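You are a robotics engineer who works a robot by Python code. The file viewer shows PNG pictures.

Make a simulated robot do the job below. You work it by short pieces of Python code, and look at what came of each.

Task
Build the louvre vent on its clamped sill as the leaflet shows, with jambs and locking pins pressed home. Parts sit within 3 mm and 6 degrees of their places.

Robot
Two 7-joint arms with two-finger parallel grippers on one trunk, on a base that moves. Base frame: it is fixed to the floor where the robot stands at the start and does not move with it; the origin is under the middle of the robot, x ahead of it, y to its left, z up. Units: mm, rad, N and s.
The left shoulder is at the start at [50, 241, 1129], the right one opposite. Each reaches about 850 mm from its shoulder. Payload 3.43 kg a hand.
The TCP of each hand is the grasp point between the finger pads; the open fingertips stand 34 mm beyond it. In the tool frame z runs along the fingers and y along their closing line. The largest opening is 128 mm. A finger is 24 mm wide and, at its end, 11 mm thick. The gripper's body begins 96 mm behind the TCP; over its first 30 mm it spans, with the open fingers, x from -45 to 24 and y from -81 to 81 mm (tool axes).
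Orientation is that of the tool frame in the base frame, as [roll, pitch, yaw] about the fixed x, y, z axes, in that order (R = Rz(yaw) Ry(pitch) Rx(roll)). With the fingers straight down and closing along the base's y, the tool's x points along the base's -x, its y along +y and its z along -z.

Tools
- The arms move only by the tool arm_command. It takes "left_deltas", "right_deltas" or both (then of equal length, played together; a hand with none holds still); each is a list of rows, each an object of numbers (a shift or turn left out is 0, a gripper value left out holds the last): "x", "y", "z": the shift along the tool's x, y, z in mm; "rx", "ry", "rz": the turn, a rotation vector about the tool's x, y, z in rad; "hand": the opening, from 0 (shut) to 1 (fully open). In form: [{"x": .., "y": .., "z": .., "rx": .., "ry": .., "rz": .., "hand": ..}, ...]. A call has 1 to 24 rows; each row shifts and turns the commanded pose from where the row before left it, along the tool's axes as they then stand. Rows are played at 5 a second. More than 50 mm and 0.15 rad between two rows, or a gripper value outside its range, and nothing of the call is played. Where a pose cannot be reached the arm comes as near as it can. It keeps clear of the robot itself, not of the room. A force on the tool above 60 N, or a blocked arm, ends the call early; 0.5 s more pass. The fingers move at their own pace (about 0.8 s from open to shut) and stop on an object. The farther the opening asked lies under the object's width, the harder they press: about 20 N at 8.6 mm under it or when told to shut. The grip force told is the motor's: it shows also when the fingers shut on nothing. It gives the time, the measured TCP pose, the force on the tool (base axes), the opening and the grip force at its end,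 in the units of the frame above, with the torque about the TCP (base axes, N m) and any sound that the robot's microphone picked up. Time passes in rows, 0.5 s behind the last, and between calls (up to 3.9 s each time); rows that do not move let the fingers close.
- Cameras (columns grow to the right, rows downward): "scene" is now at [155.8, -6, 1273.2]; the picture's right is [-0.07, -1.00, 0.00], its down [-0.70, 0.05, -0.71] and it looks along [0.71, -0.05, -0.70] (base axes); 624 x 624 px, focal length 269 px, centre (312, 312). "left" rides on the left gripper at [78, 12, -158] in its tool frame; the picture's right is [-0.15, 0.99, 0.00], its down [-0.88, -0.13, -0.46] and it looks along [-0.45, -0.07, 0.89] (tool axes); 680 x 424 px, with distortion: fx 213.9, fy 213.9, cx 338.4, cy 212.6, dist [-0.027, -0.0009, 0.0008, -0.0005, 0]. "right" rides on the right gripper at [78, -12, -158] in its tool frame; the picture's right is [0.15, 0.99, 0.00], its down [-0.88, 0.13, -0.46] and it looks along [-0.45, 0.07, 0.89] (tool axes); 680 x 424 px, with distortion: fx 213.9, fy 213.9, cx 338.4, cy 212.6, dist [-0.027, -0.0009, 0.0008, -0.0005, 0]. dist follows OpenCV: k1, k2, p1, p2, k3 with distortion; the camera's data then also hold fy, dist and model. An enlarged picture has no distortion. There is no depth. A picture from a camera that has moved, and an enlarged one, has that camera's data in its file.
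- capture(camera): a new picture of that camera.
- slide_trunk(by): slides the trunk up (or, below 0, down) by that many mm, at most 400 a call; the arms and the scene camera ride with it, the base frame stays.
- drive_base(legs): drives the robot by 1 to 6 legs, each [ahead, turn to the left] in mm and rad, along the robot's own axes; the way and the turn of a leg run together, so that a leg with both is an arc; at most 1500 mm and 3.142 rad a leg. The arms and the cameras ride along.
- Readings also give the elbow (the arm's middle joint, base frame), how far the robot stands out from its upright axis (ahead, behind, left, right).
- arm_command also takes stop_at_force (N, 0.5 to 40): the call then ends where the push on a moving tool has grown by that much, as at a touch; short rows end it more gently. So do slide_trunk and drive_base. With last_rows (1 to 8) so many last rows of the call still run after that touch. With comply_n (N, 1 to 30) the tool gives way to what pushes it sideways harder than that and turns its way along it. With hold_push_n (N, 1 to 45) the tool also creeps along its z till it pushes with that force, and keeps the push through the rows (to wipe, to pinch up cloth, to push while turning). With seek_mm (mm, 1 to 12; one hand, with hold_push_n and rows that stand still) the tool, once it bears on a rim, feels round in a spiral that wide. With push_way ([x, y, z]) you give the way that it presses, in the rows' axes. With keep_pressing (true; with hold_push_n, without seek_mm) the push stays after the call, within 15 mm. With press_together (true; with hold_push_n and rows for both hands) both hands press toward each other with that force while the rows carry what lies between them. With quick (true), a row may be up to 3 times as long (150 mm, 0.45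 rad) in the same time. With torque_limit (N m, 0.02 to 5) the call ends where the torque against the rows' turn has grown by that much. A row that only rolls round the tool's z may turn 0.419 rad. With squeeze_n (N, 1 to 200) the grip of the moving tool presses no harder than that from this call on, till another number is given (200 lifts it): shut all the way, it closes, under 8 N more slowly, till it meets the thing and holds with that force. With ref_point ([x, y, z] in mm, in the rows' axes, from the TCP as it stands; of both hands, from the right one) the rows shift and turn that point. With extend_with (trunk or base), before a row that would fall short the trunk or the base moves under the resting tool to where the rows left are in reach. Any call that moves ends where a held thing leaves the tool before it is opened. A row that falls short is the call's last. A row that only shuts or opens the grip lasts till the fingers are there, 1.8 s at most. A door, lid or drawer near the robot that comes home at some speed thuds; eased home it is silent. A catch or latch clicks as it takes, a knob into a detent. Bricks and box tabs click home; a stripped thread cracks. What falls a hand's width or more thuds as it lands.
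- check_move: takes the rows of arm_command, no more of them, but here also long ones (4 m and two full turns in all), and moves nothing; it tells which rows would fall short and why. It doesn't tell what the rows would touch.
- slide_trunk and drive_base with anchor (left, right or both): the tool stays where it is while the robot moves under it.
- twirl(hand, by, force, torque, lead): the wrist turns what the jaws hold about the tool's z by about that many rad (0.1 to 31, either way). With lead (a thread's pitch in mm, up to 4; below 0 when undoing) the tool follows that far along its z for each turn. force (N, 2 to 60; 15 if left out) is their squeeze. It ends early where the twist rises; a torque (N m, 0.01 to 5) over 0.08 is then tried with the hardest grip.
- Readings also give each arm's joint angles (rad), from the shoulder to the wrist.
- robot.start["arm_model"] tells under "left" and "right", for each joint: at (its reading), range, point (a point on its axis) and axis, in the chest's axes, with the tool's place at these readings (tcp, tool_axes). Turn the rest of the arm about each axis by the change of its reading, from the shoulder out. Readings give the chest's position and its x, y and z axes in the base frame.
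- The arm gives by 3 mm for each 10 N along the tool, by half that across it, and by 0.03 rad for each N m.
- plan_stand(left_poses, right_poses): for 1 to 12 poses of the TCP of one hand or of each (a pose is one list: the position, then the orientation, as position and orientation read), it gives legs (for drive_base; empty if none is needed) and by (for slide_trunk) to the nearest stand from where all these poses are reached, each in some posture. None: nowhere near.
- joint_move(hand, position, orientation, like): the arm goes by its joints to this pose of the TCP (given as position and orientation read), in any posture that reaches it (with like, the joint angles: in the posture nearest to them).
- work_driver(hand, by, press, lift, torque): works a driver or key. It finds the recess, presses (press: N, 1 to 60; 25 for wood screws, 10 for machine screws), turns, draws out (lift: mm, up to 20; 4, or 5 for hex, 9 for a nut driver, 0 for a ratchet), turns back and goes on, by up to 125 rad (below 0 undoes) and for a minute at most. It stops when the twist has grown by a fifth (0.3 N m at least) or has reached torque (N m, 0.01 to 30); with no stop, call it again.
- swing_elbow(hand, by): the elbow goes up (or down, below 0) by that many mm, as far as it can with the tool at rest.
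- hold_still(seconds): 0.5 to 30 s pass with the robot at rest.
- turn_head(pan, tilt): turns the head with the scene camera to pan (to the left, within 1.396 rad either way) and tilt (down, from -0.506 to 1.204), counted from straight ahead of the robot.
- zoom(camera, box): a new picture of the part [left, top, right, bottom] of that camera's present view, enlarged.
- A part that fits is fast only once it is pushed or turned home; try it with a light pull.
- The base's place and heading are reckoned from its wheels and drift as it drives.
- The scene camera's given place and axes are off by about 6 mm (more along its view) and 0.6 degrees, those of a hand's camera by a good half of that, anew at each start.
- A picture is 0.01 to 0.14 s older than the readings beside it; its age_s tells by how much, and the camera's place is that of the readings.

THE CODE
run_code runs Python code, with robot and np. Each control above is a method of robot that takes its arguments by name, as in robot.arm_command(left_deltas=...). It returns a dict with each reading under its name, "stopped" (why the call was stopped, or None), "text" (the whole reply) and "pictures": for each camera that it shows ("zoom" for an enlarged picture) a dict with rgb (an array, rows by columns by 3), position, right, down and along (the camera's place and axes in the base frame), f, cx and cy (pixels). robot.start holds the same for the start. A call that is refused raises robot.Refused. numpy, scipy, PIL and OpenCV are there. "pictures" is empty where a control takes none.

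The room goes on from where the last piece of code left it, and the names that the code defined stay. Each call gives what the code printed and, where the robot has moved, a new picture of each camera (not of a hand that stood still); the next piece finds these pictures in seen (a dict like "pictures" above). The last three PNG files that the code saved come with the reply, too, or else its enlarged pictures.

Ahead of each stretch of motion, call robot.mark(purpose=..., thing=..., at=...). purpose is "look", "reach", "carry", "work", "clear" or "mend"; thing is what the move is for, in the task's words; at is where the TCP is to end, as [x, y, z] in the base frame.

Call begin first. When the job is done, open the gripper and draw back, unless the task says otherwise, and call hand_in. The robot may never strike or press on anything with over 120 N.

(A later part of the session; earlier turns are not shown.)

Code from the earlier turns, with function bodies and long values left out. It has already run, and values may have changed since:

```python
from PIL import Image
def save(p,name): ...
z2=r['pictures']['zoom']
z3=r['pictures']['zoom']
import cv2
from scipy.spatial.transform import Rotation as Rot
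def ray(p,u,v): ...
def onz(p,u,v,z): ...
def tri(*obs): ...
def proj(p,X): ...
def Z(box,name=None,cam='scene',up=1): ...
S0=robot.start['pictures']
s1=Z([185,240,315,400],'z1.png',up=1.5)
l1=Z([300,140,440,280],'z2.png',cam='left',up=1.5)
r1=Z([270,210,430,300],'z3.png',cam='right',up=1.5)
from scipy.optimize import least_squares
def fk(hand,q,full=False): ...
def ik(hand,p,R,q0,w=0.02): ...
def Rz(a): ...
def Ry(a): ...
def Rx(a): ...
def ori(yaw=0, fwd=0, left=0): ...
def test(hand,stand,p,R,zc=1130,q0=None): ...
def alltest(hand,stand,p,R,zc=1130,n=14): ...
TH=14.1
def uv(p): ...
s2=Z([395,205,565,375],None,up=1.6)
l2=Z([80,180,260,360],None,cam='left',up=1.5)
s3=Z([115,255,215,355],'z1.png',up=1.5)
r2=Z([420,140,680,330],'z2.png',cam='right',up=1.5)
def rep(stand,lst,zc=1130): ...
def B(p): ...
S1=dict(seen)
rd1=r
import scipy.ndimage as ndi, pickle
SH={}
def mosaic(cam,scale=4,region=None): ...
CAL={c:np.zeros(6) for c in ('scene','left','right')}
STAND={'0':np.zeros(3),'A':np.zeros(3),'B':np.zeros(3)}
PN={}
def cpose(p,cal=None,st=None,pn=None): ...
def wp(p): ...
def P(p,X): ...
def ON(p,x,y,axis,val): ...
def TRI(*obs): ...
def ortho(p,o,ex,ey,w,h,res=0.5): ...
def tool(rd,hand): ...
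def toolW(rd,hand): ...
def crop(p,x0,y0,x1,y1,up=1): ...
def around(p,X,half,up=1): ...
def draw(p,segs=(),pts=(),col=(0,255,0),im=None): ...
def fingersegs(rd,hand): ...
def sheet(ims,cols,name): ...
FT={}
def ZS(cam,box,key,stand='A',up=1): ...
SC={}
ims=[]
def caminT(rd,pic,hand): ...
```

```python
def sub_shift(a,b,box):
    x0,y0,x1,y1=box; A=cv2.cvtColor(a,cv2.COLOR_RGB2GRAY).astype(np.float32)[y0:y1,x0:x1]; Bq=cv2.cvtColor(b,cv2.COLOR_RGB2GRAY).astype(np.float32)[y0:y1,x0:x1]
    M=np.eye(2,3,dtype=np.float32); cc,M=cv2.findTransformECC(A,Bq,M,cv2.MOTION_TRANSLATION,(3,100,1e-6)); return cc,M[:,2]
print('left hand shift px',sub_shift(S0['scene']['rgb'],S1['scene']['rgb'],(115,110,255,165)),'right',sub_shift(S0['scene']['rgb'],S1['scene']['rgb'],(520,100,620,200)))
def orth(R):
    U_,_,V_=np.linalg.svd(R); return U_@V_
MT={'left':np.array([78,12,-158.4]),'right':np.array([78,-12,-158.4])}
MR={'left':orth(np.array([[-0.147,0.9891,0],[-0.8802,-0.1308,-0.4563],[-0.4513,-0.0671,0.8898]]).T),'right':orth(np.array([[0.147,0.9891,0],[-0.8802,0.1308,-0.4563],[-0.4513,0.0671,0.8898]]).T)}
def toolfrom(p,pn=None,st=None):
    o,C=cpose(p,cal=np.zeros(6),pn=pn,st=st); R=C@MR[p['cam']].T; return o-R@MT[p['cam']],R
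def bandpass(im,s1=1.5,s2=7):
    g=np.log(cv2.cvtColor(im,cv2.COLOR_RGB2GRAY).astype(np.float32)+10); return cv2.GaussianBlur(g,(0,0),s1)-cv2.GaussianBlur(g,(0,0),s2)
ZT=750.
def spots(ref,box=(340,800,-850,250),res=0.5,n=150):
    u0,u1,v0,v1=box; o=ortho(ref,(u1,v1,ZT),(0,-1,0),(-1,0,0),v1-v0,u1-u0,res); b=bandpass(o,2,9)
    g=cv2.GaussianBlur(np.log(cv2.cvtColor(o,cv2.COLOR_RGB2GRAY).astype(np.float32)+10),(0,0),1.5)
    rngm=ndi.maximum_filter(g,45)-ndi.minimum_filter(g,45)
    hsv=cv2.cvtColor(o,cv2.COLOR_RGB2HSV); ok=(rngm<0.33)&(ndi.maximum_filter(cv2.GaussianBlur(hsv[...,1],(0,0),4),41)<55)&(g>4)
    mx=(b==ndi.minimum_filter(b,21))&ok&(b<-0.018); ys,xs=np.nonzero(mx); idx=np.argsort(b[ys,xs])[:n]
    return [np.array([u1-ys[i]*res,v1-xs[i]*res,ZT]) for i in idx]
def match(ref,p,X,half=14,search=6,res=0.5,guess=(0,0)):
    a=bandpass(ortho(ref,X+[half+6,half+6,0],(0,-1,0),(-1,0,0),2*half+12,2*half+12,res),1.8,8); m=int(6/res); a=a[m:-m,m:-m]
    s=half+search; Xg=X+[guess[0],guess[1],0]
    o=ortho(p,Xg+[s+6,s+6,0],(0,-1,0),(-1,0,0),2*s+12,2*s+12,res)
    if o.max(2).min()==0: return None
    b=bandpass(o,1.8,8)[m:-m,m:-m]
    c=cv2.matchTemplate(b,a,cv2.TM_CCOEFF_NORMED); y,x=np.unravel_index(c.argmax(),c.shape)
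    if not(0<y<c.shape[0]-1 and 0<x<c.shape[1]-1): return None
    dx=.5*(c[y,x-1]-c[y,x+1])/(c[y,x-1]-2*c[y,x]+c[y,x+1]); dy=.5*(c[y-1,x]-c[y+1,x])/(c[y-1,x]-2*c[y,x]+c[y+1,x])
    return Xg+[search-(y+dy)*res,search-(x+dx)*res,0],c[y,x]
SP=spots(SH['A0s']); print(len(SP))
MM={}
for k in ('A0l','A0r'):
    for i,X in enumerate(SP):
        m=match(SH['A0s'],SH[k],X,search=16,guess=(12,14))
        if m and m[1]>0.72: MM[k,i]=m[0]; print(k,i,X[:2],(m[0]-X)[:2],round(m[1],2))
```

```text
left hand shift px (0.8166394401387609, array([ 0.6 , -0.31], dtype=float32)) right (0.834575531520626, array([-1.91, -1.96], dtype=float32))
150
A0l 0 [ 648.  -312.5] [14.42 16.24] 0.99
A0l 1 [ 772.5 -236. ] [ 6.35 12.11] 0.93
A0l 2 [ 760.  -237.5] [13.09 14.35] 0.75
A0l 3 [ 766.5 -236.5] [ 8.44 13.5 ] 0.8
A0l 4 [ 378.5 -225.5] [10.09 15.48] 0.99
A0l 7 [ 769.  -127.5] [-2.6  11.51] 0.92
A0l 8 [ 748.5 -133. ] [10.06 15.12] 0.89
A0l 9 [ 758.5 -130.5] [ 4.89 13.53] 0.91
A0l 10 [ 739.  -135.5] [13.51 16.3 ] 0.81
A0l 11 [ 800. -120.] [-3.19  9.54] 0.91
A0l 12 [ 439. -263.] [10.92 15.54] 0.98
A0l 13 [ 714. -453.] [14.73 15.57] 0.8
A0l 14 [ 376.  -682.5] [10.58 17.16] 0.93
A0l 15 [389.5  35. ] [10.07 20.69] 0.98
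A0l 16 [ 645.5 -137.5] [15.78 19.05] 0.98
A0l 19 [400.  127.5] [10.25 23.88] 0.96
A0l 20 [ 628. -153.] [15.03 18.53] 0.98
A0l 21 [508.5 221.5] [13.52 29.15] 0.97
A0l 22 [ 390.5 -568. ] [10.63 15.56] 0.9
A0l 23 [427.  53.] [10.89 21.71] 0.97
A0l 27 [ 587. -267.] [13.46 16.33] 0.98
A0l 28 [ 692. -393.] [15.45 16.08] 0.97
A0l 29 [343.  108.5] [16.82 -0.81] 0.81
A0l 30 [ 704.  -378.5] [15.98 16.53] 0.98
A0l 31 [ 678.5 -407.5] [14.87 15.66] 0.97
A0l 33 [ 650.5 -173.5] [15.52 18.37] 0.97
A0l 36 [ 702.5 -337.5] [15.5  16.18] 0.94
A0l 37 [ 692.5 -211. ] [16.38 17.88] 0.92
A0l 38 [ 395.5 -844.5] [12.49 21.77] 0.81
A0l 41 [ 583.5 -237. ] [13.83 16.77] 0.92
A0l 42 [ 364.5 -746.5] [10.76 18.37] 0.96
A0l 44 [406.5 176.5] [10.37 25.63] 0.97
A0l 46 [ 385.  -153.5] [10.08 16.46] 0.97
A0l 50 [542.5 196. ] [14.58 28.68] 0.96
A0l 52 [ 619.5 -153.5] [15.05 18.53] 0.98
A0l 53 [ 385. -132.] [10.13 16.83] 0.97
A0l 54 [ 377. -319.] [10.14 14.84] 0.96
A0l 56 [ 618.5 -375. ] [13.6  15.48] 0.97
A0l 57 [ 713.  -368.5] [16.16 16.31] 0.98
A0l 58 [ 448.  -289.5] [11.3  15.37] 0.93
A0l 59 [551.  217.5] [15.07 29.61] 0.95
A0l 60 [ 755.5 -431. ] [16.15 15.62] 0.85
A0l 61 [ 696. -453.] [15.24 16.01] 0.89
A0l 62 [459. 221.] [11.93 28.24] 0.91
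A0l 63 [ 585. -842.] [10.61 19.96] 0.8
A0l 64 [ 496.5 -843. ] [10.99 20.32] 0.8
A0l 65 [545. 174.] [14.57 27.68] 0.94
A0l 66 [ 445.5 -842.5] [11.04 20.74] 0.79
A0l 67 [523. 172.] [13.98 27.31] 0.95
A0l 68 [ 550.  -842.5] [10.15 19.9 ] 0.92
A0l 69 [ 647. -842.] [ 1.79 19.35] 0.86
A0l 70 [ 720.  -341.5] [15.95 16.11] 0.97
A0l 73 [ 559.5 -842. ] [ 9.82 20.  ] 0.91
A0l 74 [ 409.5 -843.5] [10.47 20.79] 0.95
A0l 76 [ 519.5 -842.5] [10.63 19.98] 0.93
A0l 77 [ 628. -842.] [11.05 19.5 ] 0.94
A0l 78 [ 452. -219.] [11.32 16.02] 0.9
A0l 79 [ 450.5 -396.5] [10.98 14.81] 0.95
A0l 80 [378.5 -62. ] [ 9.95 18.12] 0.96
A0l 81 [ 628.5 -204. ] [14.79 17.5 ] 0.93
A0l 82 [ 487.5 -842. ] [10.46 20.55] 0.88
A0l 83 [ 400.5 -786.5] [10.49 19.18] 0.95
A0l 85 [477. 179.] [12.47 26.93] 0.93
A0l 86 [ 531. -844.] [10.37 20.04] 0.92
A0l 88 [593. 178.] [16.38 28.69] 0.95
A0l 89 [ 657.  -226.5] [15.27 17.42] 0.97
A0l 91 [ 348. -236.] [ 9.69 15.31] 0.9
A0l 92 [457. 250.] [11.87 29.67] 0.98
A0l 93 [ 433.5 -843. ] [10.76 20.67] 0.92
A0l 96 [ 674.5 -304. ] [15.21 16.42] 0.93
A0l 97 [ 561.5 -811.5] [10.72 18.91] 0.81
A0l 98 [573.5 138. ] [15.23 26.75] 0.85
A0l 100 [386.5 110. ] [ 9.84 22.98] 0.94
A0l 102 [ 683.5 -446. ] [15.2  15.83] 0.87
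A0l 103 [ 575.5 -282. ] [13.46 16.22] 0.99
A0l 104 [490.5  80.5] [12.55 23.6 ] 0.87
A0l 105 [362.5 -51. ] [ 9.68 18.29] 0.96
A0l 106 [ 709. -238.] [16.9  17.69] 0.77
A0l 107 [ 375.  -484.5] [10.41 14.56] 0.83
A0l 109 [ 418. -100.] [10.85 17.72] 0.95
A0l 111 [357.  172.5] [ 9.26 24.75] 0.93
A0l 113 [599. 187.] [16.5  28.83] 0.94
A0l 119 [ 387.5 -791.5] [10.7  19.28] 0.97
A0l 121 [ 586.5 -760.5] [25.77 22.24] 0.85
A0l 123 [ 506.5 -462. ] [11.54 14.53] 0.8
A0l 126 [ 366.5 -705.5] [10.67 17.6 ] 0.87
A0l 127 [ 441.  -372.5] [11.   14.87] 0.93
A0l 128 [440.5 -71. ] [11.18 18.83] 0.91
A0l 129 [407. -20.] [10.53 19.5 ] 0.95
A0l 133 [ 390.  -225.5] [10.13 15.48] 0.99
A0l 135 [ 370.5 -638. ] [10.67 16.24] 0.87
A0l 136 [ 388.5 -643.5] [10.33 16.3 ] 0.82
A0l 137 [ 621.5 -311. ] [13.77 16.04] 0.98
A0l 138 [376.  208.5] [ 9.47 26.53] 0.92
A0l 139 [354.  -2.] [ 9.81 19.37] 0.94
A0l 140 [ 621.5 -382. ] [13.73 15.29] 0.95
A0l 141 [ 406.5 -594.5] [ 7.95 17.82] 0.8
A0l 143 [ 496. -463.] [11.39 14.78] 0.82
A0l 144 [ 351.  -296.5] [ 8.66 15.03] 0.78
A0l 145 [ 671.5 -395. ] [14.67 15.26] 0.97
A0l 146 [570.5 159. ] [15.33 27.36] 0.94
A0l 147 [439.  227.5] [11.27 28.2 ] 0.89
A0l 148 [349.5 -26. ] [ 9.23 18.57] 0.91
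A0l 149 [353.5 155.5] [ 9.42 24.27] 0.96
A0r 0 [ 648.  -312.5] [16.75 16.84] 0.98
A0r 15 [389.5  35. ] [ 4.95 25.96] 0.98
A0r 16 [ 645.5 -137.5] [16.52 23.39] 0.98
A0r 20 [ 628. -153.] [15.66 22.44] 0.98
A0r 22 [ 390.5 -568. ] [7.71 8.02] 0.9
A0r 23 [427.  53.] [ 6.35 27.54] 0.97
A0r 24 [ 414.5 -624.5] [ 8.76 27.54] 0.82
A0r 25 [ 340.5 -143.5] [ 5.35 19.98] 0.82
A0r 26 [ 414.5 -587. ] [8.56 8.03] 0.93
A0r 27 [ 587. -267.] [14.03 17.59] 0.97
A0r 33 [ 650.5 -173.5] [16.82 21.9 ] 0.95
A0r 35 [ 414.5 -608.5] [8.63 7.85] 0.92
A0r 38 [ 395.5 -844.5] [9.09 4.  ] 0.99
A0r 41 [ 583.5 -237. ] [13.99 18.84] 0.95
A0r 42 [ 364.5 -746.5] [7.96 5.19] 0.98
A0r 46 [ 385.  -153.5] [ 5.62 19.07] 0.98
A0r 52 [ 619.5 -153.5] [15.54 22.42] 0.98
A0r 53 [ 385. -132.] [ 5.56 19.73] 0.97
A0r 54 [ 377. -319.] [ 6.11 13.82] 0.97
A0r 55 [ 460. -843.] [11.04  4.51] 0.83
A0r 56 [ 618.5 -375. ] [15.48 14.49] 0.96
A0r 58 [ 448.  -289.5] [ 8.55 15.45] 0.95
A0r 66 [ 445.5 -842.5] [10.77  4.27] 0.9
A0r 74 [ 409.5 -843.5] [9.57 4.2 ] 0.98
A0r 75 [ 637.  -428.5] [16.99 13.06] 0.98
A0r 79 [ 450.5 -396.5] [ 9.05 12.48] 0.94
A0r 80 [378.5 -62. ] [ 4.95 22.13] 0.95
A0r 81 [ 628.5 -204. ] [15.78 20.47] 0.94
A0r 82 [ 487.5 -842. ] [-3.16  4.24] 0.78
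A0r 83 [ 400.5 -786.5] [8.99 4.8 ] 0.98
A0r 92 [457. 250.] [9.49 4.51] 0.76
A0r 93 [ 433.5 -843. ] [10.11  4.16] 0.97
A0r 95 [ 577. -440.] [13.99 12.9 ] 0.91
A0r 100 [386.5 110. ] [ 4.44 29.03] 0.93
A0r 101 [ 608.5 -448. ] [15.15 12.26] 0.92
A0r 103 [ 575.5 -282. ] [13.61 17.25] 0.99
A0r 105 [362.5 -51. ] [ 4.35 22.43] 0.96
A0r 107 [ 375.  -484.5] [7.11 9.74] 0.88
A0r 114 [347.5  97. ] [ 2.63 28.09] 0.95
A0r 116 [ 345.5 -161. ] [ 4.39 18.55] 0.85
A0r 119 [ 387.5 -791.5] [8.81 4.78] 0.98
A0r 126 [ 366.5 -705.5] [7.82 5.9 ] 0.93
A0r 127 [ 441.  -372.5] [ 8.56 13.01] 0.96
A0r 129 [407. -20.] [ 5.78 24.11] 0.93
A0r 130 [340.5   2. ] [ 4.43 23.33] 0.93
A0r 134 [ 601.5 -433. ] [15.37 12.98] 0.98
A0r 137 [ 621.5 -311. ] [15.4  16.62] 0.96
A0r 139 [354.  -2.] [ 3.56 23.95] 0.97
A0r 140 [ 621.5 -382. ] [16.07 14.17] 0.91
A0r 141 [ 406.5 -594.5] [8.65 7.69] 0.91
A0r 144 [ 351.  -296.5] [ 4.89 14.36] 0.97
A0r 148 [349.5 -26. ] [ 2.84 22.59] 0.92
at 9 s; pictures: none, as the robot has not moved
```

```python
def nrm(p,x,y): return np.array([(x-p['cx'])/p['f'],(y-p['cy'])/p['f']])
# observations: table spots: TS[id]={key:(xn,yn)}; free points FP[name]={key:(xn,yn)}; tool points TO=[(key,hand,handkey,name,(xn,yn),sigma_mm)]
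TS={}; FP={}; TO=[]
def addspots(ref,keys,SPl,tag,search=16,guess=(0,0),thr=0.85):
    n=0
    for i,X in enumerate(SPl):
        d={}
        for k in keys:
            m=match(SH[ref],SH[k],X,search=search,guess=guess)
            if m and m[1]>thr: d[k]=nrm(SH[k],*P(SH[k],m[0])[0])
        if d: d[ref]=nrm(SH[ref],*P(SH[ref],X)[0]); TS.setdefault((tag,i),{}).update(d); n+=len(d)-1
    return n
SP=[X for X in SP if X[0]<725 and X[1]>-830 and X[0]>348]
print(addspots('A0s',['A0l','A0r'],SP,'a',16,(12,14),0.9))
def addT(q,hand,handkey,name,x,y,sig): TO.append((q['key'],hand,handkey,name,nrm(q,x,y),sig))
for (k,h,s),a,b in ((('A0l','left',-1),(299,135),(355,326)),(('A0l','left',1),(238,137),(237,338)),(('A0r','right',-1),(235,77),(238,318)),(('A0r','right',1),(252,80),(186,293))):
    addT(FT[k,h,s],h,k,('tip',1,s,rd1[h+'_gripper_width']),*a,0.4); addT(FT[k,h,s],h,k,('tip',-1,s,rd1[h+'_gripper_width']),*b,0.4)
addT(FT['A0s','left',-1],'left','A0l',('tip',1,-1,127.6),321,412,0.5)
addT(FT['A0s','left',1],'left','A0l',('tip',1,1,127.6),337,424,0.5); addT(FT['A0s','left',1],'left','A0l',('tip',-1,1,127.6),378,337,0.5)
addT(FT['A0s','right',-1],'right','A0r',('tip',-1,-1,127.9),94,279,0.5); addT(FT['A0s','right',-1],'right','A0r',('tip',1,-1,127.9),292,483,0.5)
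for i,xy in enumerate([(151,145),(152,140),(157,149),(164,150)]): addT(SC['left',i],'left','A0l',('screw',i),*xy,0.08)
for i,xy in enumerate([(147,151),(161,146),(156,164),(154,153)]): addT(SC['right',i],'right','A0r',('screw',i),*xy,0.08)
for i,xy in enumerate([(141,162),(154,150),(155,159),(158,147)]): addT(SC['scene',i],'left','A0l',('screw',3-i),*xy,0.2)
TG=dict(tx=12.,tx0=0.,ty=0.,tz=34.,sx=20.,sz=-105.,sa=60.,sb=35.,sy=0.)
TGp=dict(tx=(12,.7),tx0=(0,.15),ty=(0,.5),tz=(34,.5),sx=(20,30),sz=(-105,30),sa=(60,30),sb=(35,30),sy=(0,.3))
def tpoint(name,G):
    if name[0]=='tip': return np.array([G['tx0']+name[1]*G['tx'],name[2]*(name[3]/2+G['ty']),G['tz']])
    return np.array([G['sx'],G['sy']+[-G['sa'],-G['sb'],G['sb'],G['sa']][name[1]],G['sz']])
FX={}
def BA(pns=(0.5,0.0008),verbose=True):
    global ZT
    keys=sorted({k for d in list(TS.values())+list(FP.values()) for k in d}|{t[0] for t in TO}); gk=list(TG); sts=[s for s in ('0','B','C') if any(SH[k]['stand']==s for k in keys)]
    cams=('scene','left','right')
    x0=np.r_[np.concatenate([CAL[c] for c in cams]),ZT,[TG[g] for g in gk],np.concatenate([PN.get(k,np.zeros(6)) for k in keys]),np.concatenate([STAND[s] for s in sts]) if sts else []]
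    def pack(D):
        ids=[i for i in D if len(D[i])>1]; a=[(n,keys.index(k),*xy) for n,i in enumerate(ids) for k,xy in D[i].items()]; a=np.array(a).reshape(-1,4)
        return ids,a[:,0].astype(int),a[:,1].astype(int),np.c_[a[:,2:],np.ones(len(a))]
    pk=[pack(TS),pack(FP)]; info={}
    def f(x):
        cal={c:x[6*i:6*i+6] for i,c in enumerate(cams)}; zt=x[18]; G=dict(zip(gk,x[19:19+len(gk)])); j=19+len(gk)
        pn={k:x[j+6*i:j+6*i+6] for i,k in enumerate(keys)}; j+=6*len(keys); st={'A':np.zeros(3)}; st.update({s:x[j+3*i:j+3*i+3] for i,s in enumerate(sts)})
        po={k:cpose(SH[k],cal[SH[k]['cam']],st[SH[k]['stand']],pn[k]) for k in keys}
        O=np.array([po[k][0] for k in keys]); C=np.array([po[k][1] for k in keys]); res=[]
        for w,(ids,pi,ki,xy) in enumerate(pk):
            if not ids: continue
            d=np.einsum('nij,nj->ni',C[ki],xy); d/=np.linalg.norm(d,axis=1)[:,None]; o=O[ki]
            M=np.eye(3)-d[:,:,None]*d[:,None,:]; A=np.zeros((len(ids),3,3)); b=np.zeros((len(ids),3))
            np.add.at(A,pi,M); np.add.at(b,pi,np.einsum('nij,nj->ni',M,o))
            if w==0: A[:,2,2]+=1e3; b[:,2]+=1e3*zt
            X=np.linalg.solve(A,b[...,None])[...,0]; e=np.einsum('nij,nj->ni',M,X[pi]-o); info[w]=(ids,X,pi,ki,e)
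            e=e/(0.25 if w==0 else 0.4); n=np.linalg.norm(e,axis=1)[:,None]; res.append((e/(1+(n/2)**2)**.4).ravel())
        te=[]
        for k,h,hk,name,xy,sig in TO:
            to,tR=toolfrom(SH[hk],pn[hk],st[SH[hk]['stand']]); X=to+tR@tpoint(name,G); o,R=po[k]; c=R.T@(X-o); e=c[:2]-xy*c[2]; te.append(e); res.append(e/sig)
        info['t']=np.array(te)
        for c in cams:
            s=1 if c=='scene' else .6; res.append(cal[c]/(np.array([6,6,12,.01,.01,.01])*s))
        res.append([(G[g]-TGp[g][0])/TGp[g][1] for g in gk])
        for k in keys: res.append(pn[k]/np.repeat(pns,3))
        for s in sts: res.append(st[s]/np.array([20,20,.03]))
        info.update(cal=cal,zt=zt,G=G,pn=pn,st=st)
        return np.concatenate(res)
    sc=np.where(np.abs(x0)>-1,1.,1.); s=least_squares(f,x0,x_scale='jac',max_nfev=40); f(s.x)
    CAL.update({c:v.copy() for c,v in info['cal'].items()}); ZT=float(info['zt']); TG.update(info['G']); PN.update({k:v.copy() for k,v in info['pn'].items()}); STAND.update({k:v.copy() for k,v in info['st'].items()})
    if 1 in info: FX.update(dict(zip(info[1][0],info[1][1])))
    sd=np.sqrt(np.diag(np.linalg.pinv(s.jac.T@s.jac)))
    if verbose:
        for i,c in enumerate(cams): print(c,CAL[c][:3],np.degrees(CAL[c][3:]),'sd',sd[6*i:6*i+3],np.degrees(sd[6*i+3:6*i+6]))
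        print('ZT %.2f +- %.2f'%(ZT,sd[18]),{g:round(float(v),2) for g,v in TG.items()},{s:STAND[s]*[1,1,57.3] for s in sts})
        for n,k in enumerate(keys):
            e=[np.linalg.norm(info[w][4][info[w][3]==n],axis=1) for w in (0,1) if w in info]
            print(' ',k,PN[k][:3],PN[k][3:]*1e3,[(len(a),round(float(np.median(a)),2)) for a in e if len(a)])
    return info
inf=BA(); print(inf['t'].round(2).T)
```

```text
99
scene [-4.99 -3.75 -4.35] [ 0.4  -0.51  0.32] sd [0.73 0.79 1.  ] [0.07 0.08 0.06]
left [-3.04 -3.33 -5.22] [ 0.09 -0.43  0.  ] sd [0.23 0.39 0.75] [0.07 0.06 0.05]
right [2.5  0.49 8.46] [ 0.22 -0.06  0.36] sd [0.24 0.37 0.73] [0.07 0.07 0.05]
ZT 762.18 +- 1.19 {'tx': 11.59, 'tx0': -0.0, 'ty': 0.5, 'tz': 33.98, 'sx': 23.57, 'sz': -104.42, 'sa': 52.91, 'sb': 29.02, 'sy': -0.02} {}
  A0l [-0.3  -0.04  0.01] [-0.29  0.17  0.03] [(61, 0.07)]
  A0r [ 0.3   0.   -0.04] [ 0.01 -0.13 -0.25] [(38, 0.08)]
  A0s [0.01 0.04 0.02] [ 0.07 -0.03  0.02] [(70, 0.06)]
[[-0.09  0.13 -0.16  0.03 -0.08 -0.13 -0.01  0.01 -0.24 -0.25  0.14 -0.2  -0.1   0.01  0.   -0.03  0.02  0.02 -0.03 -0.    0.02 -0.01  0.02  0.01
  -0.01]
 [-0.12 -0.31 -0.03  0.52  0.13 -0.62 -0.09  0.04  0.3  -0.01 -0.7   0.07 -0.26  0.03 -0.   -0.03  0.    0.06 -0.07  0.01 -0.   -0.01  0.02 -0.03
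   0.03]]
at 9 s; pictures: none, as the robot has not moved
```

```python
def gridortho(p,o,ex,ey,w,h,res,name=None,step=10,gain=1.0,gamma=1.0):
    im=ortho(p,o,ex,ey,w,h,res); im=np.clip(255*(im/255.)**gamma*gain,0,255).astype(np.uint8); im=np.ascontiguousarray(im)
    o=np.array(o,float); ax=int(np.argmax(np.abs(ex))); ay=int(np.argmax(np.abs(ey)))
    for k,(a,e,L) in enumerate(((ax,ex,w),(ay,ey,h))):
        lo,hi=sorted([o[a],o[a]+e[a]*L])
        for v in np.arange(np.ceil(lo/step)*step,hi,step):
            t=int(round((v-o[a])/e[a]/res))
            if k==0: cv2.line(im,(t,0),(t,8),(255,255,0),1); cv2.putText(im,'%d'%v,(t-14,20),0,0.38,(255,255,0),1,cv2.LINE_AA)
            else: cv2.line(im,(0,t),(8,t),(255,255,0),1); cv2.putText(im,'%d'%v,(10,t+4),0,0.38,(255,255,0),1,cv2.LINE_AA)
    if name: Image.fromarray(im).save(name)
    return im
# sill height from two views
def zscan(pa,pb,c,half,zs,res=0.3):
    out=[]
    for z in zs:
        a,b=[bandpass(ortho(p,[c[0]+half[0],c[1]+half[1],z],(0,-1,0),(-1,0,0),2*half[1],2*half[0],res),1,5) for p in (pa,pb)]
        out.append(np.corrcoef(a.ravel(),b.ravel())[0,1])
    i=int(np.argmax(out)); return zs[i],round(out[i],2)
print(zscan(SH['A0s'],SH['A0l'],(530,-130),(35,25),np.arange(775,800,.25)),zscan(SH['A0s'],SH['A0r'],(530,-400),(35,25),np.arange(775,800,.25)))
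ims=[gridortho(SH[k],(580,-90,785),(0,-1,0),(-1,0,0),350,110,0.3) for k in ('A0s','A0l','A0r')]
sheet(ims,1,'z1.png')
```

```text
(np.float64(786.5), np.float64(0.83)) (np.float64(787.75), np.float64(0.51))
at 9 s; pictures: z1.png
```

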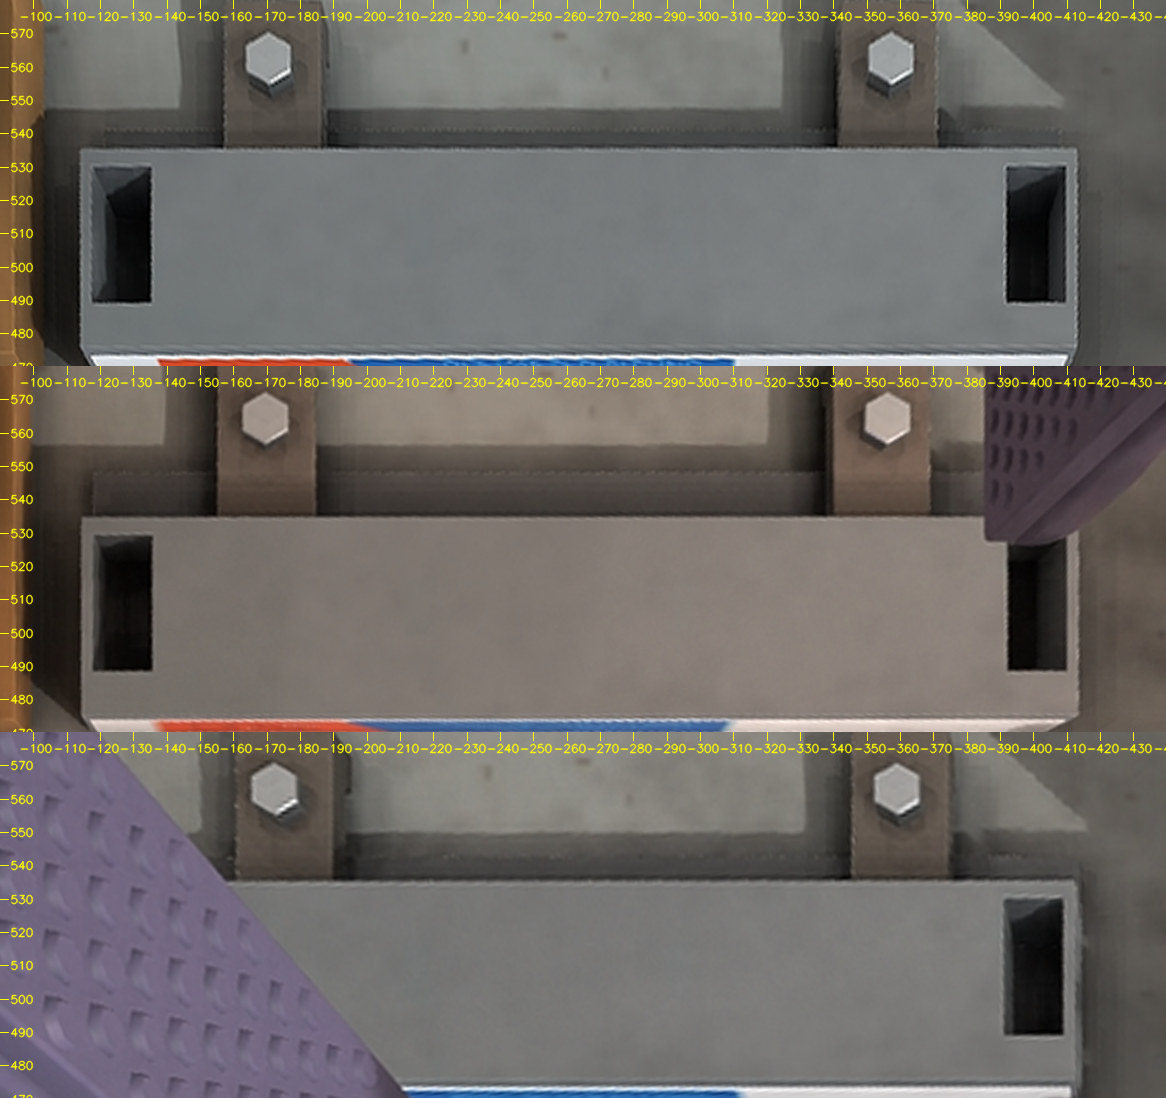

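```python
def edgeobs(p,A,Bp,r,nsub=2,trim=0.12,pol=0):
    a,b=P(p,[A,Bp]); L=np.linalg.norm(b-a)
    if L<6: return []
    t=(b-a)/L; n=np.array([-t[1],t[0]]); out=[]
    offs=np.arange(-r-3,r+3.01,0.5); ed=np.linspace(trim,1-trim,nsub+1)
    for i in range(nsub):
        ss=np.linspace(ed[i],ed[i+1],max(4,int(L*(ed[i+1]-ed[i]))))[:400]*L
        xy=a+ss[:,None,None]*t+offs[None,:,None]*n
        if xy.min()<1 or xy[...,0].max()>p['rgb'].shape[1]-2 or xy[...,1].max()>p['rgb'].shape[0]-2: continue
        pr=np.median(cv2.remap(p['rgb'],xy[...,0].astype(np.float32),xy[...,1].astype(np.float32),cv2.INTER_LINEAR).astype(float),0)
        g=np.linalg.norm(ndi.gaussian_filter1d(pr,1.6,axis=0,order=1),axis=1)*2; gw=g*np.exp(-.5*(offs/r)**2); gw[:5]=0; gw[-5:]=0
        pk=[j for j in range(5,len(g)-5) if g[j]>=g[j-1] and g[j]>=g[j+1]]
        if not pk: continue
        j=max(pk,key=lambda j:gw[j])
        if g[j]<2.0: continue
        d=offs[j]+.25*(g[j-1]-g[j+1])/(g[j-1]-2*g[j]+g[j+1]-1e-9)
        out.append((a+ss.mean()*t+d*n,g[j]))
    return out
def fitedges(model,par,free,views,rs=(6,3),prior=None,verbose=True,nsub=2):
    # model(par)->dict name->(A,B); views: list of (pic,[names])
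    par=dict(par); p0=dict(par); prior=prior or {}
    for r in rs:
        M=model(par); ob=[]
        for p,names in views:
            w=wp(p)
            for nme in names:
                for xy,g in edgeobs(p,*M[nme],r*p['f']/1000,nsub): ob.append((p.get('key'),nme,*ray(w,*xy),g))
        def f(x,raw=False):
            q=dict(par); q.update(zip(free,x)); M=model(q); e=[]
            for k,nme,o,d,g in ob:
                A,Bp=M[nme]; n=np.cross(d,np.array(Bp)-A); e.append((np.array(A)-o)@n/np.linalg.norm(n))
            if raw: return np.array(e)
            return np.r_[np.array(e)/0.2,[(q[k]-p0[k])/prior.get(k,10) for k in free]]
        s=least_squares(f,[par[k] for k in free],loss='soft_l1',f_scale=1.0); par.update(zip(free,s.x))
    e=f(s.x,True); sd=np.sqrt(np.diag(np.linalg.pinv(s.jac.T@s.jac)))
    if verbose:
        print(', '.join('%s %.2f±%.2f'%(k,par[k],a) for k,a in zip(free,sd)),'| n',len(e),'med %.2f'%np.median(np.abs(e)))
        print('   out:',[(o[0],o[1],round(float(a),1)) for o,a in zip(ob,e) if abs(a)>0.5])
    return par
def rect(nm,T,x0,x1,y0,y1,z):
    return {nm+'n':(T(x0,y0,z),T(x0,y1,z)),nm+'f':(T(x1,y0,z),T(x1,y1,z)),nm+'r':(T(x0,y0,z),T(x1,y0,z)),nm+'l':(T(x0,y1,z),T(x1,y1,z))}
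def frame(q):
    R=Rz(q.get('yaw',0))@Ry(q.get('pit',0))@Rx(q.get('rol',0)); o=np.array([q['u'],q['v'],q['z']])
    return lambda x,y,z: o+R@np.array([x,y,z],float)
def sillM(q):
    T=frame(q); M=rect('s',T,q['sn'],q['sf'],-q['L']/2,q['L']/2,0)
    M.update(rect('L',T,-q['ml']/2,q['ml']/2,q['d']/2-q['mw']/2,q['d']/2+q['mw']/2,0)); M.update(rect('R',T,-q['ml']/2,q['ml']/2,-q['d']/2-q['mw']/2,-q['d']/2+q['mw']/2,0)); return M
def nm4(*a): return [x+c for x in a for c in 'nfrl']
SILL=dict(u=508.8,v=-263.8,z=787,yaw=0,sn=-35,sf=25.5,L=298,ml=41,mw=18,d=274)
SILL=fitedges(sillM,SILL,list(SILL),[(SH['A0s'],nm4('L','R')+['sf','sl','sr']),(SH['A0l'],nm4('L')+['Rn','Rl','Rr','sf','sl']),(SH['A0r'],nm4('R'))],rs=(4,2.5))
sheet([draw(around(SH[k],(508,v,787),80,3),sillM(SILL).values()) for k in ('A0s','A0l') for v in (-127,-401)],2,'z1.png')
```

```text
u 508.31±0.12, v -263.59±0.04, z 787.00±0.20, yaw 0.03±0.02, sn -35.00±10.00, sf 25.76±0.13, L 298.07±0.20, ml 40.54±0.12, mw 17.67±0.10, d 273.26±0.13 | n 48 med 0.03
   out: []
at 9 s; pictures: z1.png
```

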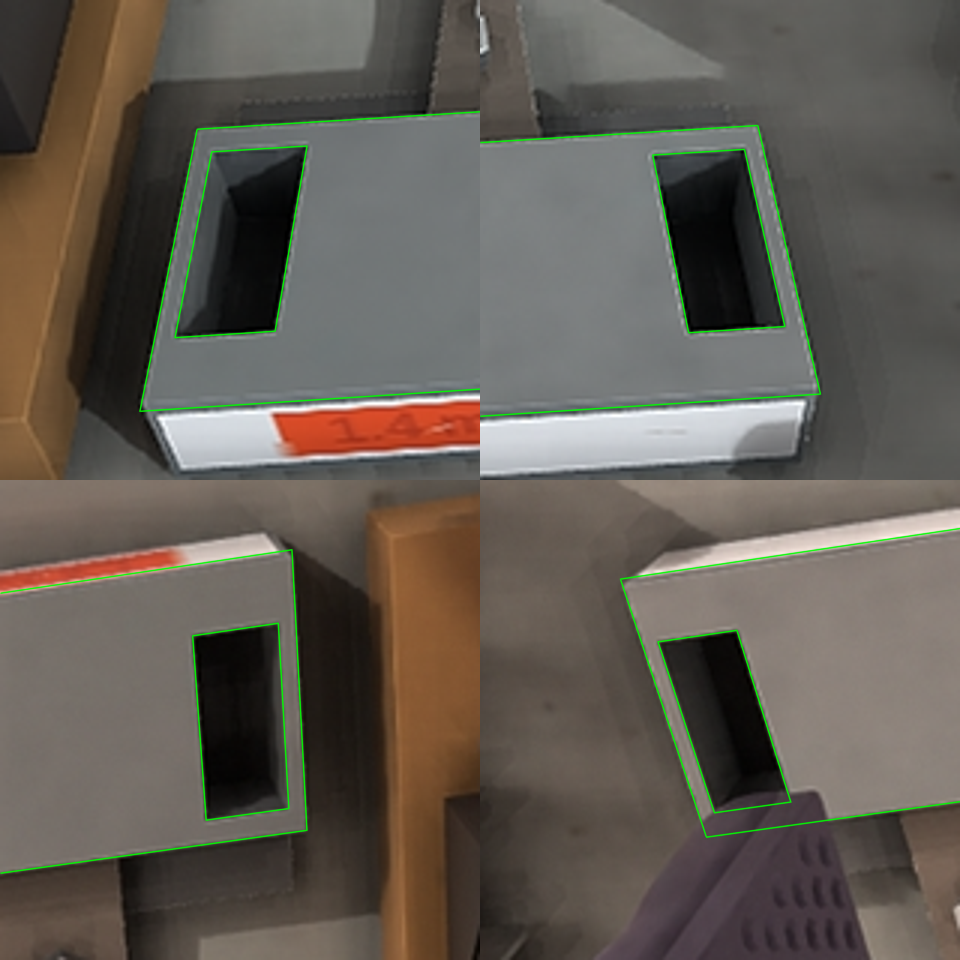

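```python
def old(z,cam,up):
    z=dict(z); z.update(cam=cam,key='0'+cam[0],stand='0'); z['cx']-=.5*up; z['cy']-=.5*up
    for k in ('position','right','down','along'): z[k]=np.array(z[k],float)
    return z
O=dict(s1=old(s1,'scene',1.5),s2=old(s2,'scene',1.6),s3=old(s3,'scene',1.5),z2=old(z2,'scene',1),z3=old(z3,'scene',1),l1=old(l1,'left',1.5),l2=old(l2,'left',1.5),r1=old(r1,'right',1.5),r2=old(r2,'right',1.5))
SH['0s'],SH['0l'],SH['0r']=O['s1'],O['l1'],O['r1']
print(ON(O['r1'],659,219,2,787),ON(O['l1'],219,211,2,787),ON(O['s1'],819,697,2,787),sillM(SILL)['Ln'][0])
def addspots(ref,pics,SPl,tag,search=6,guess=(0,0),thr=0.88):
    n=0
    for i,X in enumerate(SPl):
        d={}
        for p in pics:
            c=P(p,X)[0]
            if not(0<c[0]<p['rgb'].shape[1] and 0<c[1]<p['rgb'].shape[0]): continue
            m=match(ref,p,X,search=search,guess=guess)
            if m and m[1]>thr: d[p['key']]=nrm(p,*P(p,m[0])[0])
        if d: d[ref['key']]=nrm(ref,*P(ref,X)[0]); TS.setdefault((tag,i),{}).update(d); n+=len(d)-1
    return n
SP2=spots(SH['A0s'],box=(345,730,-830,280),n=220); SP2=[X for X in SP2 if X[0]<725]; print(len(SP2))
TS.clear()
print(addspots(SH['A0s'],[SH['A0l'],SH['A0r']],SP2,'b',3))
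```

```text
[ 493.18 -141.37  787.  ] [ 494.49 -140.73  787.  ] [ 493.93 -140.23  787.  ] [ 487.99 -135.81  787.  ]
210
251
at 9 s; pictures: none, as the robot has not moved
```

```python
STAND['0']=np.array([-6.,5.,0.])
print(addspots(SH['A0s'],[O[k] for k in ('s2','s3','z2','z3','s1','l2','l1','r2','r1')],SP2,'b',9))
inf=BA()
print('red',TRI((O['s1'],498,194),(O['l1'],390,453)),TRI((O['s1'],577,180),(O['l1'],324,474)),TRI((O['s1'],522,149),(O['l1'],380,513)))
print('blue',TRI((O['s1'],252,244),(O['l1'],583,386)),TRI((O['s1'],162,258),(O['l1'],657,366)),TRI((O['s1'],205,207),(O['l1'],639,427)))
print('pins',TRI((O['s1'],575,709),(O['l1'],378,173),(O['r1'],878,241)),TRI((O['s1'],437,745),(O['l1'],472,136)))
print('block',TRI((O['s1'],724,758),(O['l1'],279,160),(O['r1'],748,183)),TRI((O['s1'],314,869),(O['l1'],548,52)))
```

```text
168
scene [-4.41 -3.87 -4.2 ] [ 0.38 -0.51  0.34] sd [0.53 0.63 0.8 ] [0.04 0.05 0.05]
left [-2.97 -3.31 -5.48] [ 0.1  -0.44  0.03] sd [0.18 0.33 0.67] [0.05 0.04 0.04]
right [2.47 0.52 8.26] [ 0.22 -0.04  0.36] sd [0.19 0.32 0.66] [0.04 0.05 0.04]
ZT 761.53 +- 0.92 {'tx': 11.6, 'tx0': -0.0, 'ty': 0.57, 'tz': 33.99, 'sx': 23.51, 'sz': -104.5, 'sa': 53.04, 'sb': 29.09, 'sy': -0.01} {'0': array([-7.1 ,  3.62,  0.23])}
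  0l [-0.62  0.32  0.24] [-0.01 -0.3  -0.59] [(42, 0.14)]
  0r [0.41 0.04 0.15] [ 0.2  -0.43  0.2 ] [(47, 0.06)]
  0s [ 0.21 -0.36 -0.06] [-0.01 -0.24 -0.08] [(79, 0.08)]
  A0l [-0.04 -0.12 -0.18] [-0.19  0.59  0.33] [(133, 0.07)]
  A0r [ 0.33 -0.21 -0.24] [-0.25  0.15 -0.5 ] [(118, 0.05)]
  A0s [-0.28  0.33  0.09] [0.02 0.21 0.1 ] [(156, 0.06)]
red (array([ 520.33,  -53.65, 1016.63]), [0.9, 0.9]) (array([ 519.59,  -76.44, 1016.92]), [0.6, 0.6]) (array([ 541.22,  -64.82, 1016.54]), [0.0, 0.0])
blue (array([ 518.94,   12.69, 1017.  ]), [0.5, 0.5]) (array([ 520.85,   36.07, 1016.65]), [0.7, 0.7]) (array([ 540.01,   24.56, 1017.39]), [0.2, 0.2])
pins (array([492.91, -45.08, 810.69]), [0.5, 0.2, 0.6]) (array([493.33,   4.5 , 810.6 ]), [0.4, 0.4])
block (array([475.54, -94.55, 782.02]), [0.1, 0.5, 0.3]) (array([475.53,  54.43, 782.81]), [0.2, 0.2])
at 9 s; pictures: none, as the robot has not moved
```

```python
SILL=fitedges(sillM,SILL,list(SILL),[(SH['A0s'],nm4('L','R')+['sf','sl','sr']),(SH['A0l'],nm4('L')+['Rn','Rl','Rr','sf','sl']),(SH['A0r'],nm4('R'))],rs=(3,2.5))
def jambM(q):
    # origin: middle of the top face; x depth, y width
    T=frame(q); D,W,H=q['D']/2,q['W']/2,q['H']
    M=rect('t',T,-D,D,-W,W,0); M.update(rect('b',T,-D,D,-W,W,-H))
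    for a,x in (('n',-D),('f',D)):
        for b,y in (('r',-W),('l',W)):
            M['v'+a+b]=(T(x,y,0),T(x,y,-H)); M['u'+a+b]=(T(x,y,0),T(x,y,-H/2)); M['w'+a+b]=(T(x,y,-H/2),T(x,y,-H))
    M.update(rect('h',T,q['hu']-q['hw']/2,q['hu']+q['hw']/2,-q['hw']/2,q['hw']/2,0))
    M['c1']=(T(-D,-W,q['c1']),T(-D,W,q['c1'])); M['c2']=(T(-D,-W,q['c2']),T(-D,W,q['c2']))
    return M
RED=dict(u=550,v=-65,z=1016.7,yaw=0,pit=0,rol=0,D=60,W=24,H=235,hu=-9,hw=8.5,c1=-30,c2=-55)
BLUE=dict(RED,v=24.5)
ims=[]
for p in (O['s1'],O['l1']): ims.append(draw(p,list(jambM(RED).values())+list(jambM(BLUE).values())))
Image.fromarray(ims[0]).save('z1.png');Image.fromarray(ims[1]).save('z2.png')
q=around(SH['A0s'],(540,-20,910),(300,330),1.5); Image.fromarray(draw(q,list(jambM(RED).values())+list(jambM(BLUE).values()))).save('z3.png')
```

```text
u 508.40±0.12, v -263.69±0.04, z 786.40±0.20, yaw 0.01±0.02, sn -35.00±10.00, sf 25.78±0.13, L 298.38±0.20, ml 40.57±0.12, mw 17.69±0.10, d 273.54±0.13 | n 48 med 0.04
   out: []
at 9 s; pictures: z1.png, z2.png, z3.png
```

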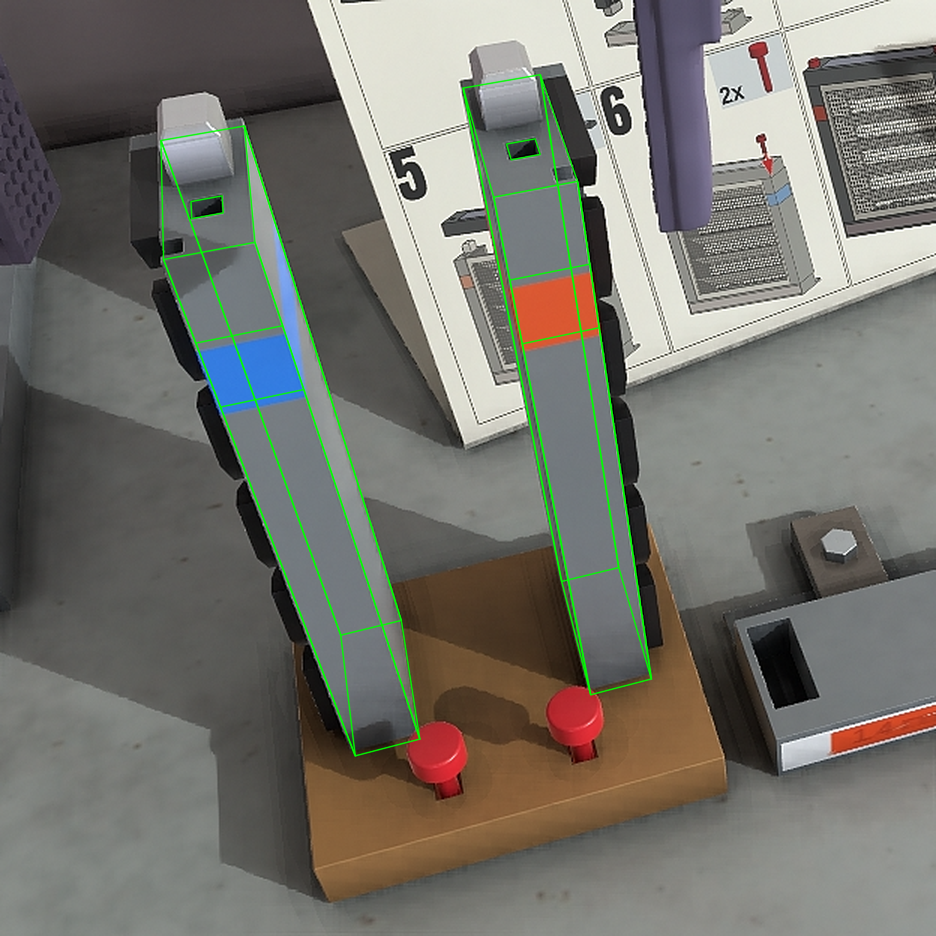

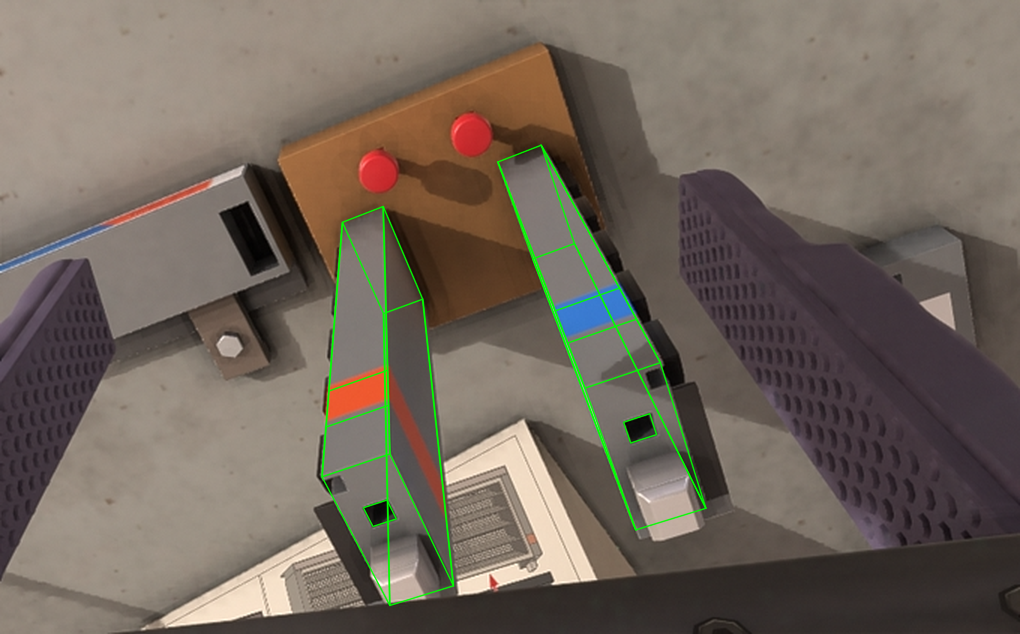

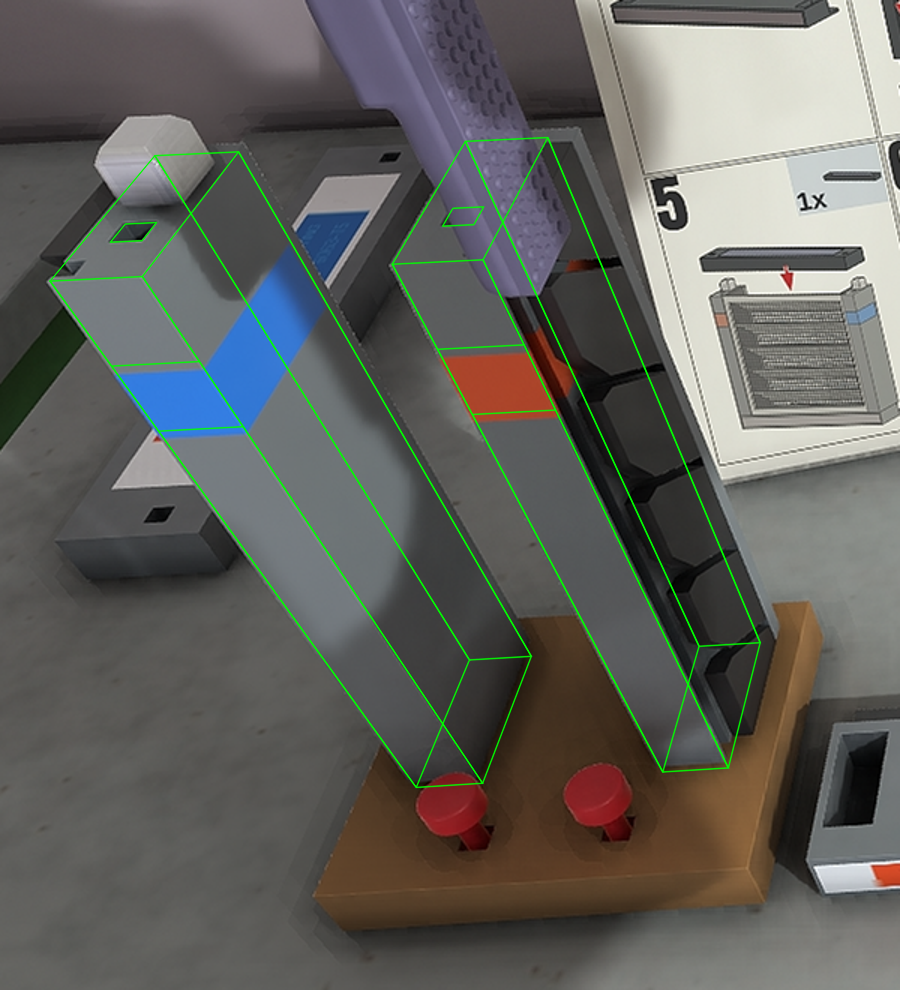

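```python
RED.update(D=64,u=552.3,hu=-11.3,c1=-32.5,c2=-57.5,pit=-0.3); BLUE.update(D=64,u=552,hu=-11.5,c1=-32.5,c2=-57.5,pit=-.3,rol=.3)
fr=['u','v','z','yaw','pit','rol','D','W','H','hu','hw','c1','c2']
RED=fitedges(jambM,RED,fr,[(O['s1'],['tn','tl','unl','wnl','unr','wnr','bn','c1','c2','wfl']+nm4('h')),(O['l1'],['tn','tl','unl','wnl','unr','wnr','bn','c1','c2','wfl','ufl','bl']+nm4('h')),(SH['A0s'],['unl','wnl','wnr','bn','c1','c2']),(O['r1'],['wnl','wnr','bn'])],rs=(5,3,2),prior=dict(yaw=2,pit=2,rol=2))
BLUE=fitedges(jambM,BLUE,fr,[(O['s1'],['tn','tr','unl','wnl','unr','wnr','bn','c1','c2','wfr','ufr']+nm4('h')),(O['l1'],['tn','tr','unl','wnl','unr','wnr','bn','c1','c2']+nm4('h')),(SH['A0s'],['unl','wnl','unr','wnr','c1','c2','ufr','wfr','br']+nm4('h')),(SH['A0l'],['unl','wnl','unr','wnr','c1','c2'])],rs=(5,3,2),prior=dict(yaw=2,pit=2,rol=2))
a=gridortho(SH['A0s'],(510,-65-12-8,1025),(1,0,0),(0,0,-1),85,255,0.27,gamma=0.55)
b=gridortho(SH['A0l'],(510,-65-12-8,1025),(1,0,0),(0,0,-1),85,255,0.27,gamma=0.55)
c=gridortho(O['r1'],(510,-65-12-8,1025),(1,0,0),(0,0,-1),85,255,0.27,gamma=0.55)
sheet([a,b,c],3,'z1.png')
ims=[gridortho(p,(592,v+24,1016.7),(0,-1,0),(-1,0,0),48,80,0.16,gamma=0.8) for v in (24.5,-65) for p in (O['s1'],O['l1'])]
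sheet(ims,4,'z2.png')
```

```text
u 551.04±0.39, v -64.74±0.08, z 1017.35±0.22, yaw 0.28±0.15, pit -0.10±0.08, rol -0.01±0.03, D 63.58±0.70, W 24.78±0.11, H 231.81±0.41, hu -10.55±0.38, hw 8.98±0.13, c1 -33.11±0.19, c2 -58.08±0.20 | n 77 med 0.07
   out: [('0l', 'wfl', -1.0), ('A0s', 'wnr', 0.8), ('A0s', 'wnr', 0.8)]
u 551.99±0.18, v 24.90±0.07, z 1016.74±0.13, yaw 0.29±0.12, pit -0.07±0.06, rol 0.05±0.04, D 65.20±0.28, W 24.63±0.10, H 231.18±0.35, hu -10.83±0.21, hw 8.90±0.13, c1 -32.65±0.17, c2 -57.58±0.17 | n 94 med 0.07
   out: [('0s', 'hl', -0.7), ('0l', 'unr', 1.0), ('0l', 'wnr', 0.8), ('0l', 'wnr', 0.7)]
at 9 s; pictures: z1.png, z2.png
```

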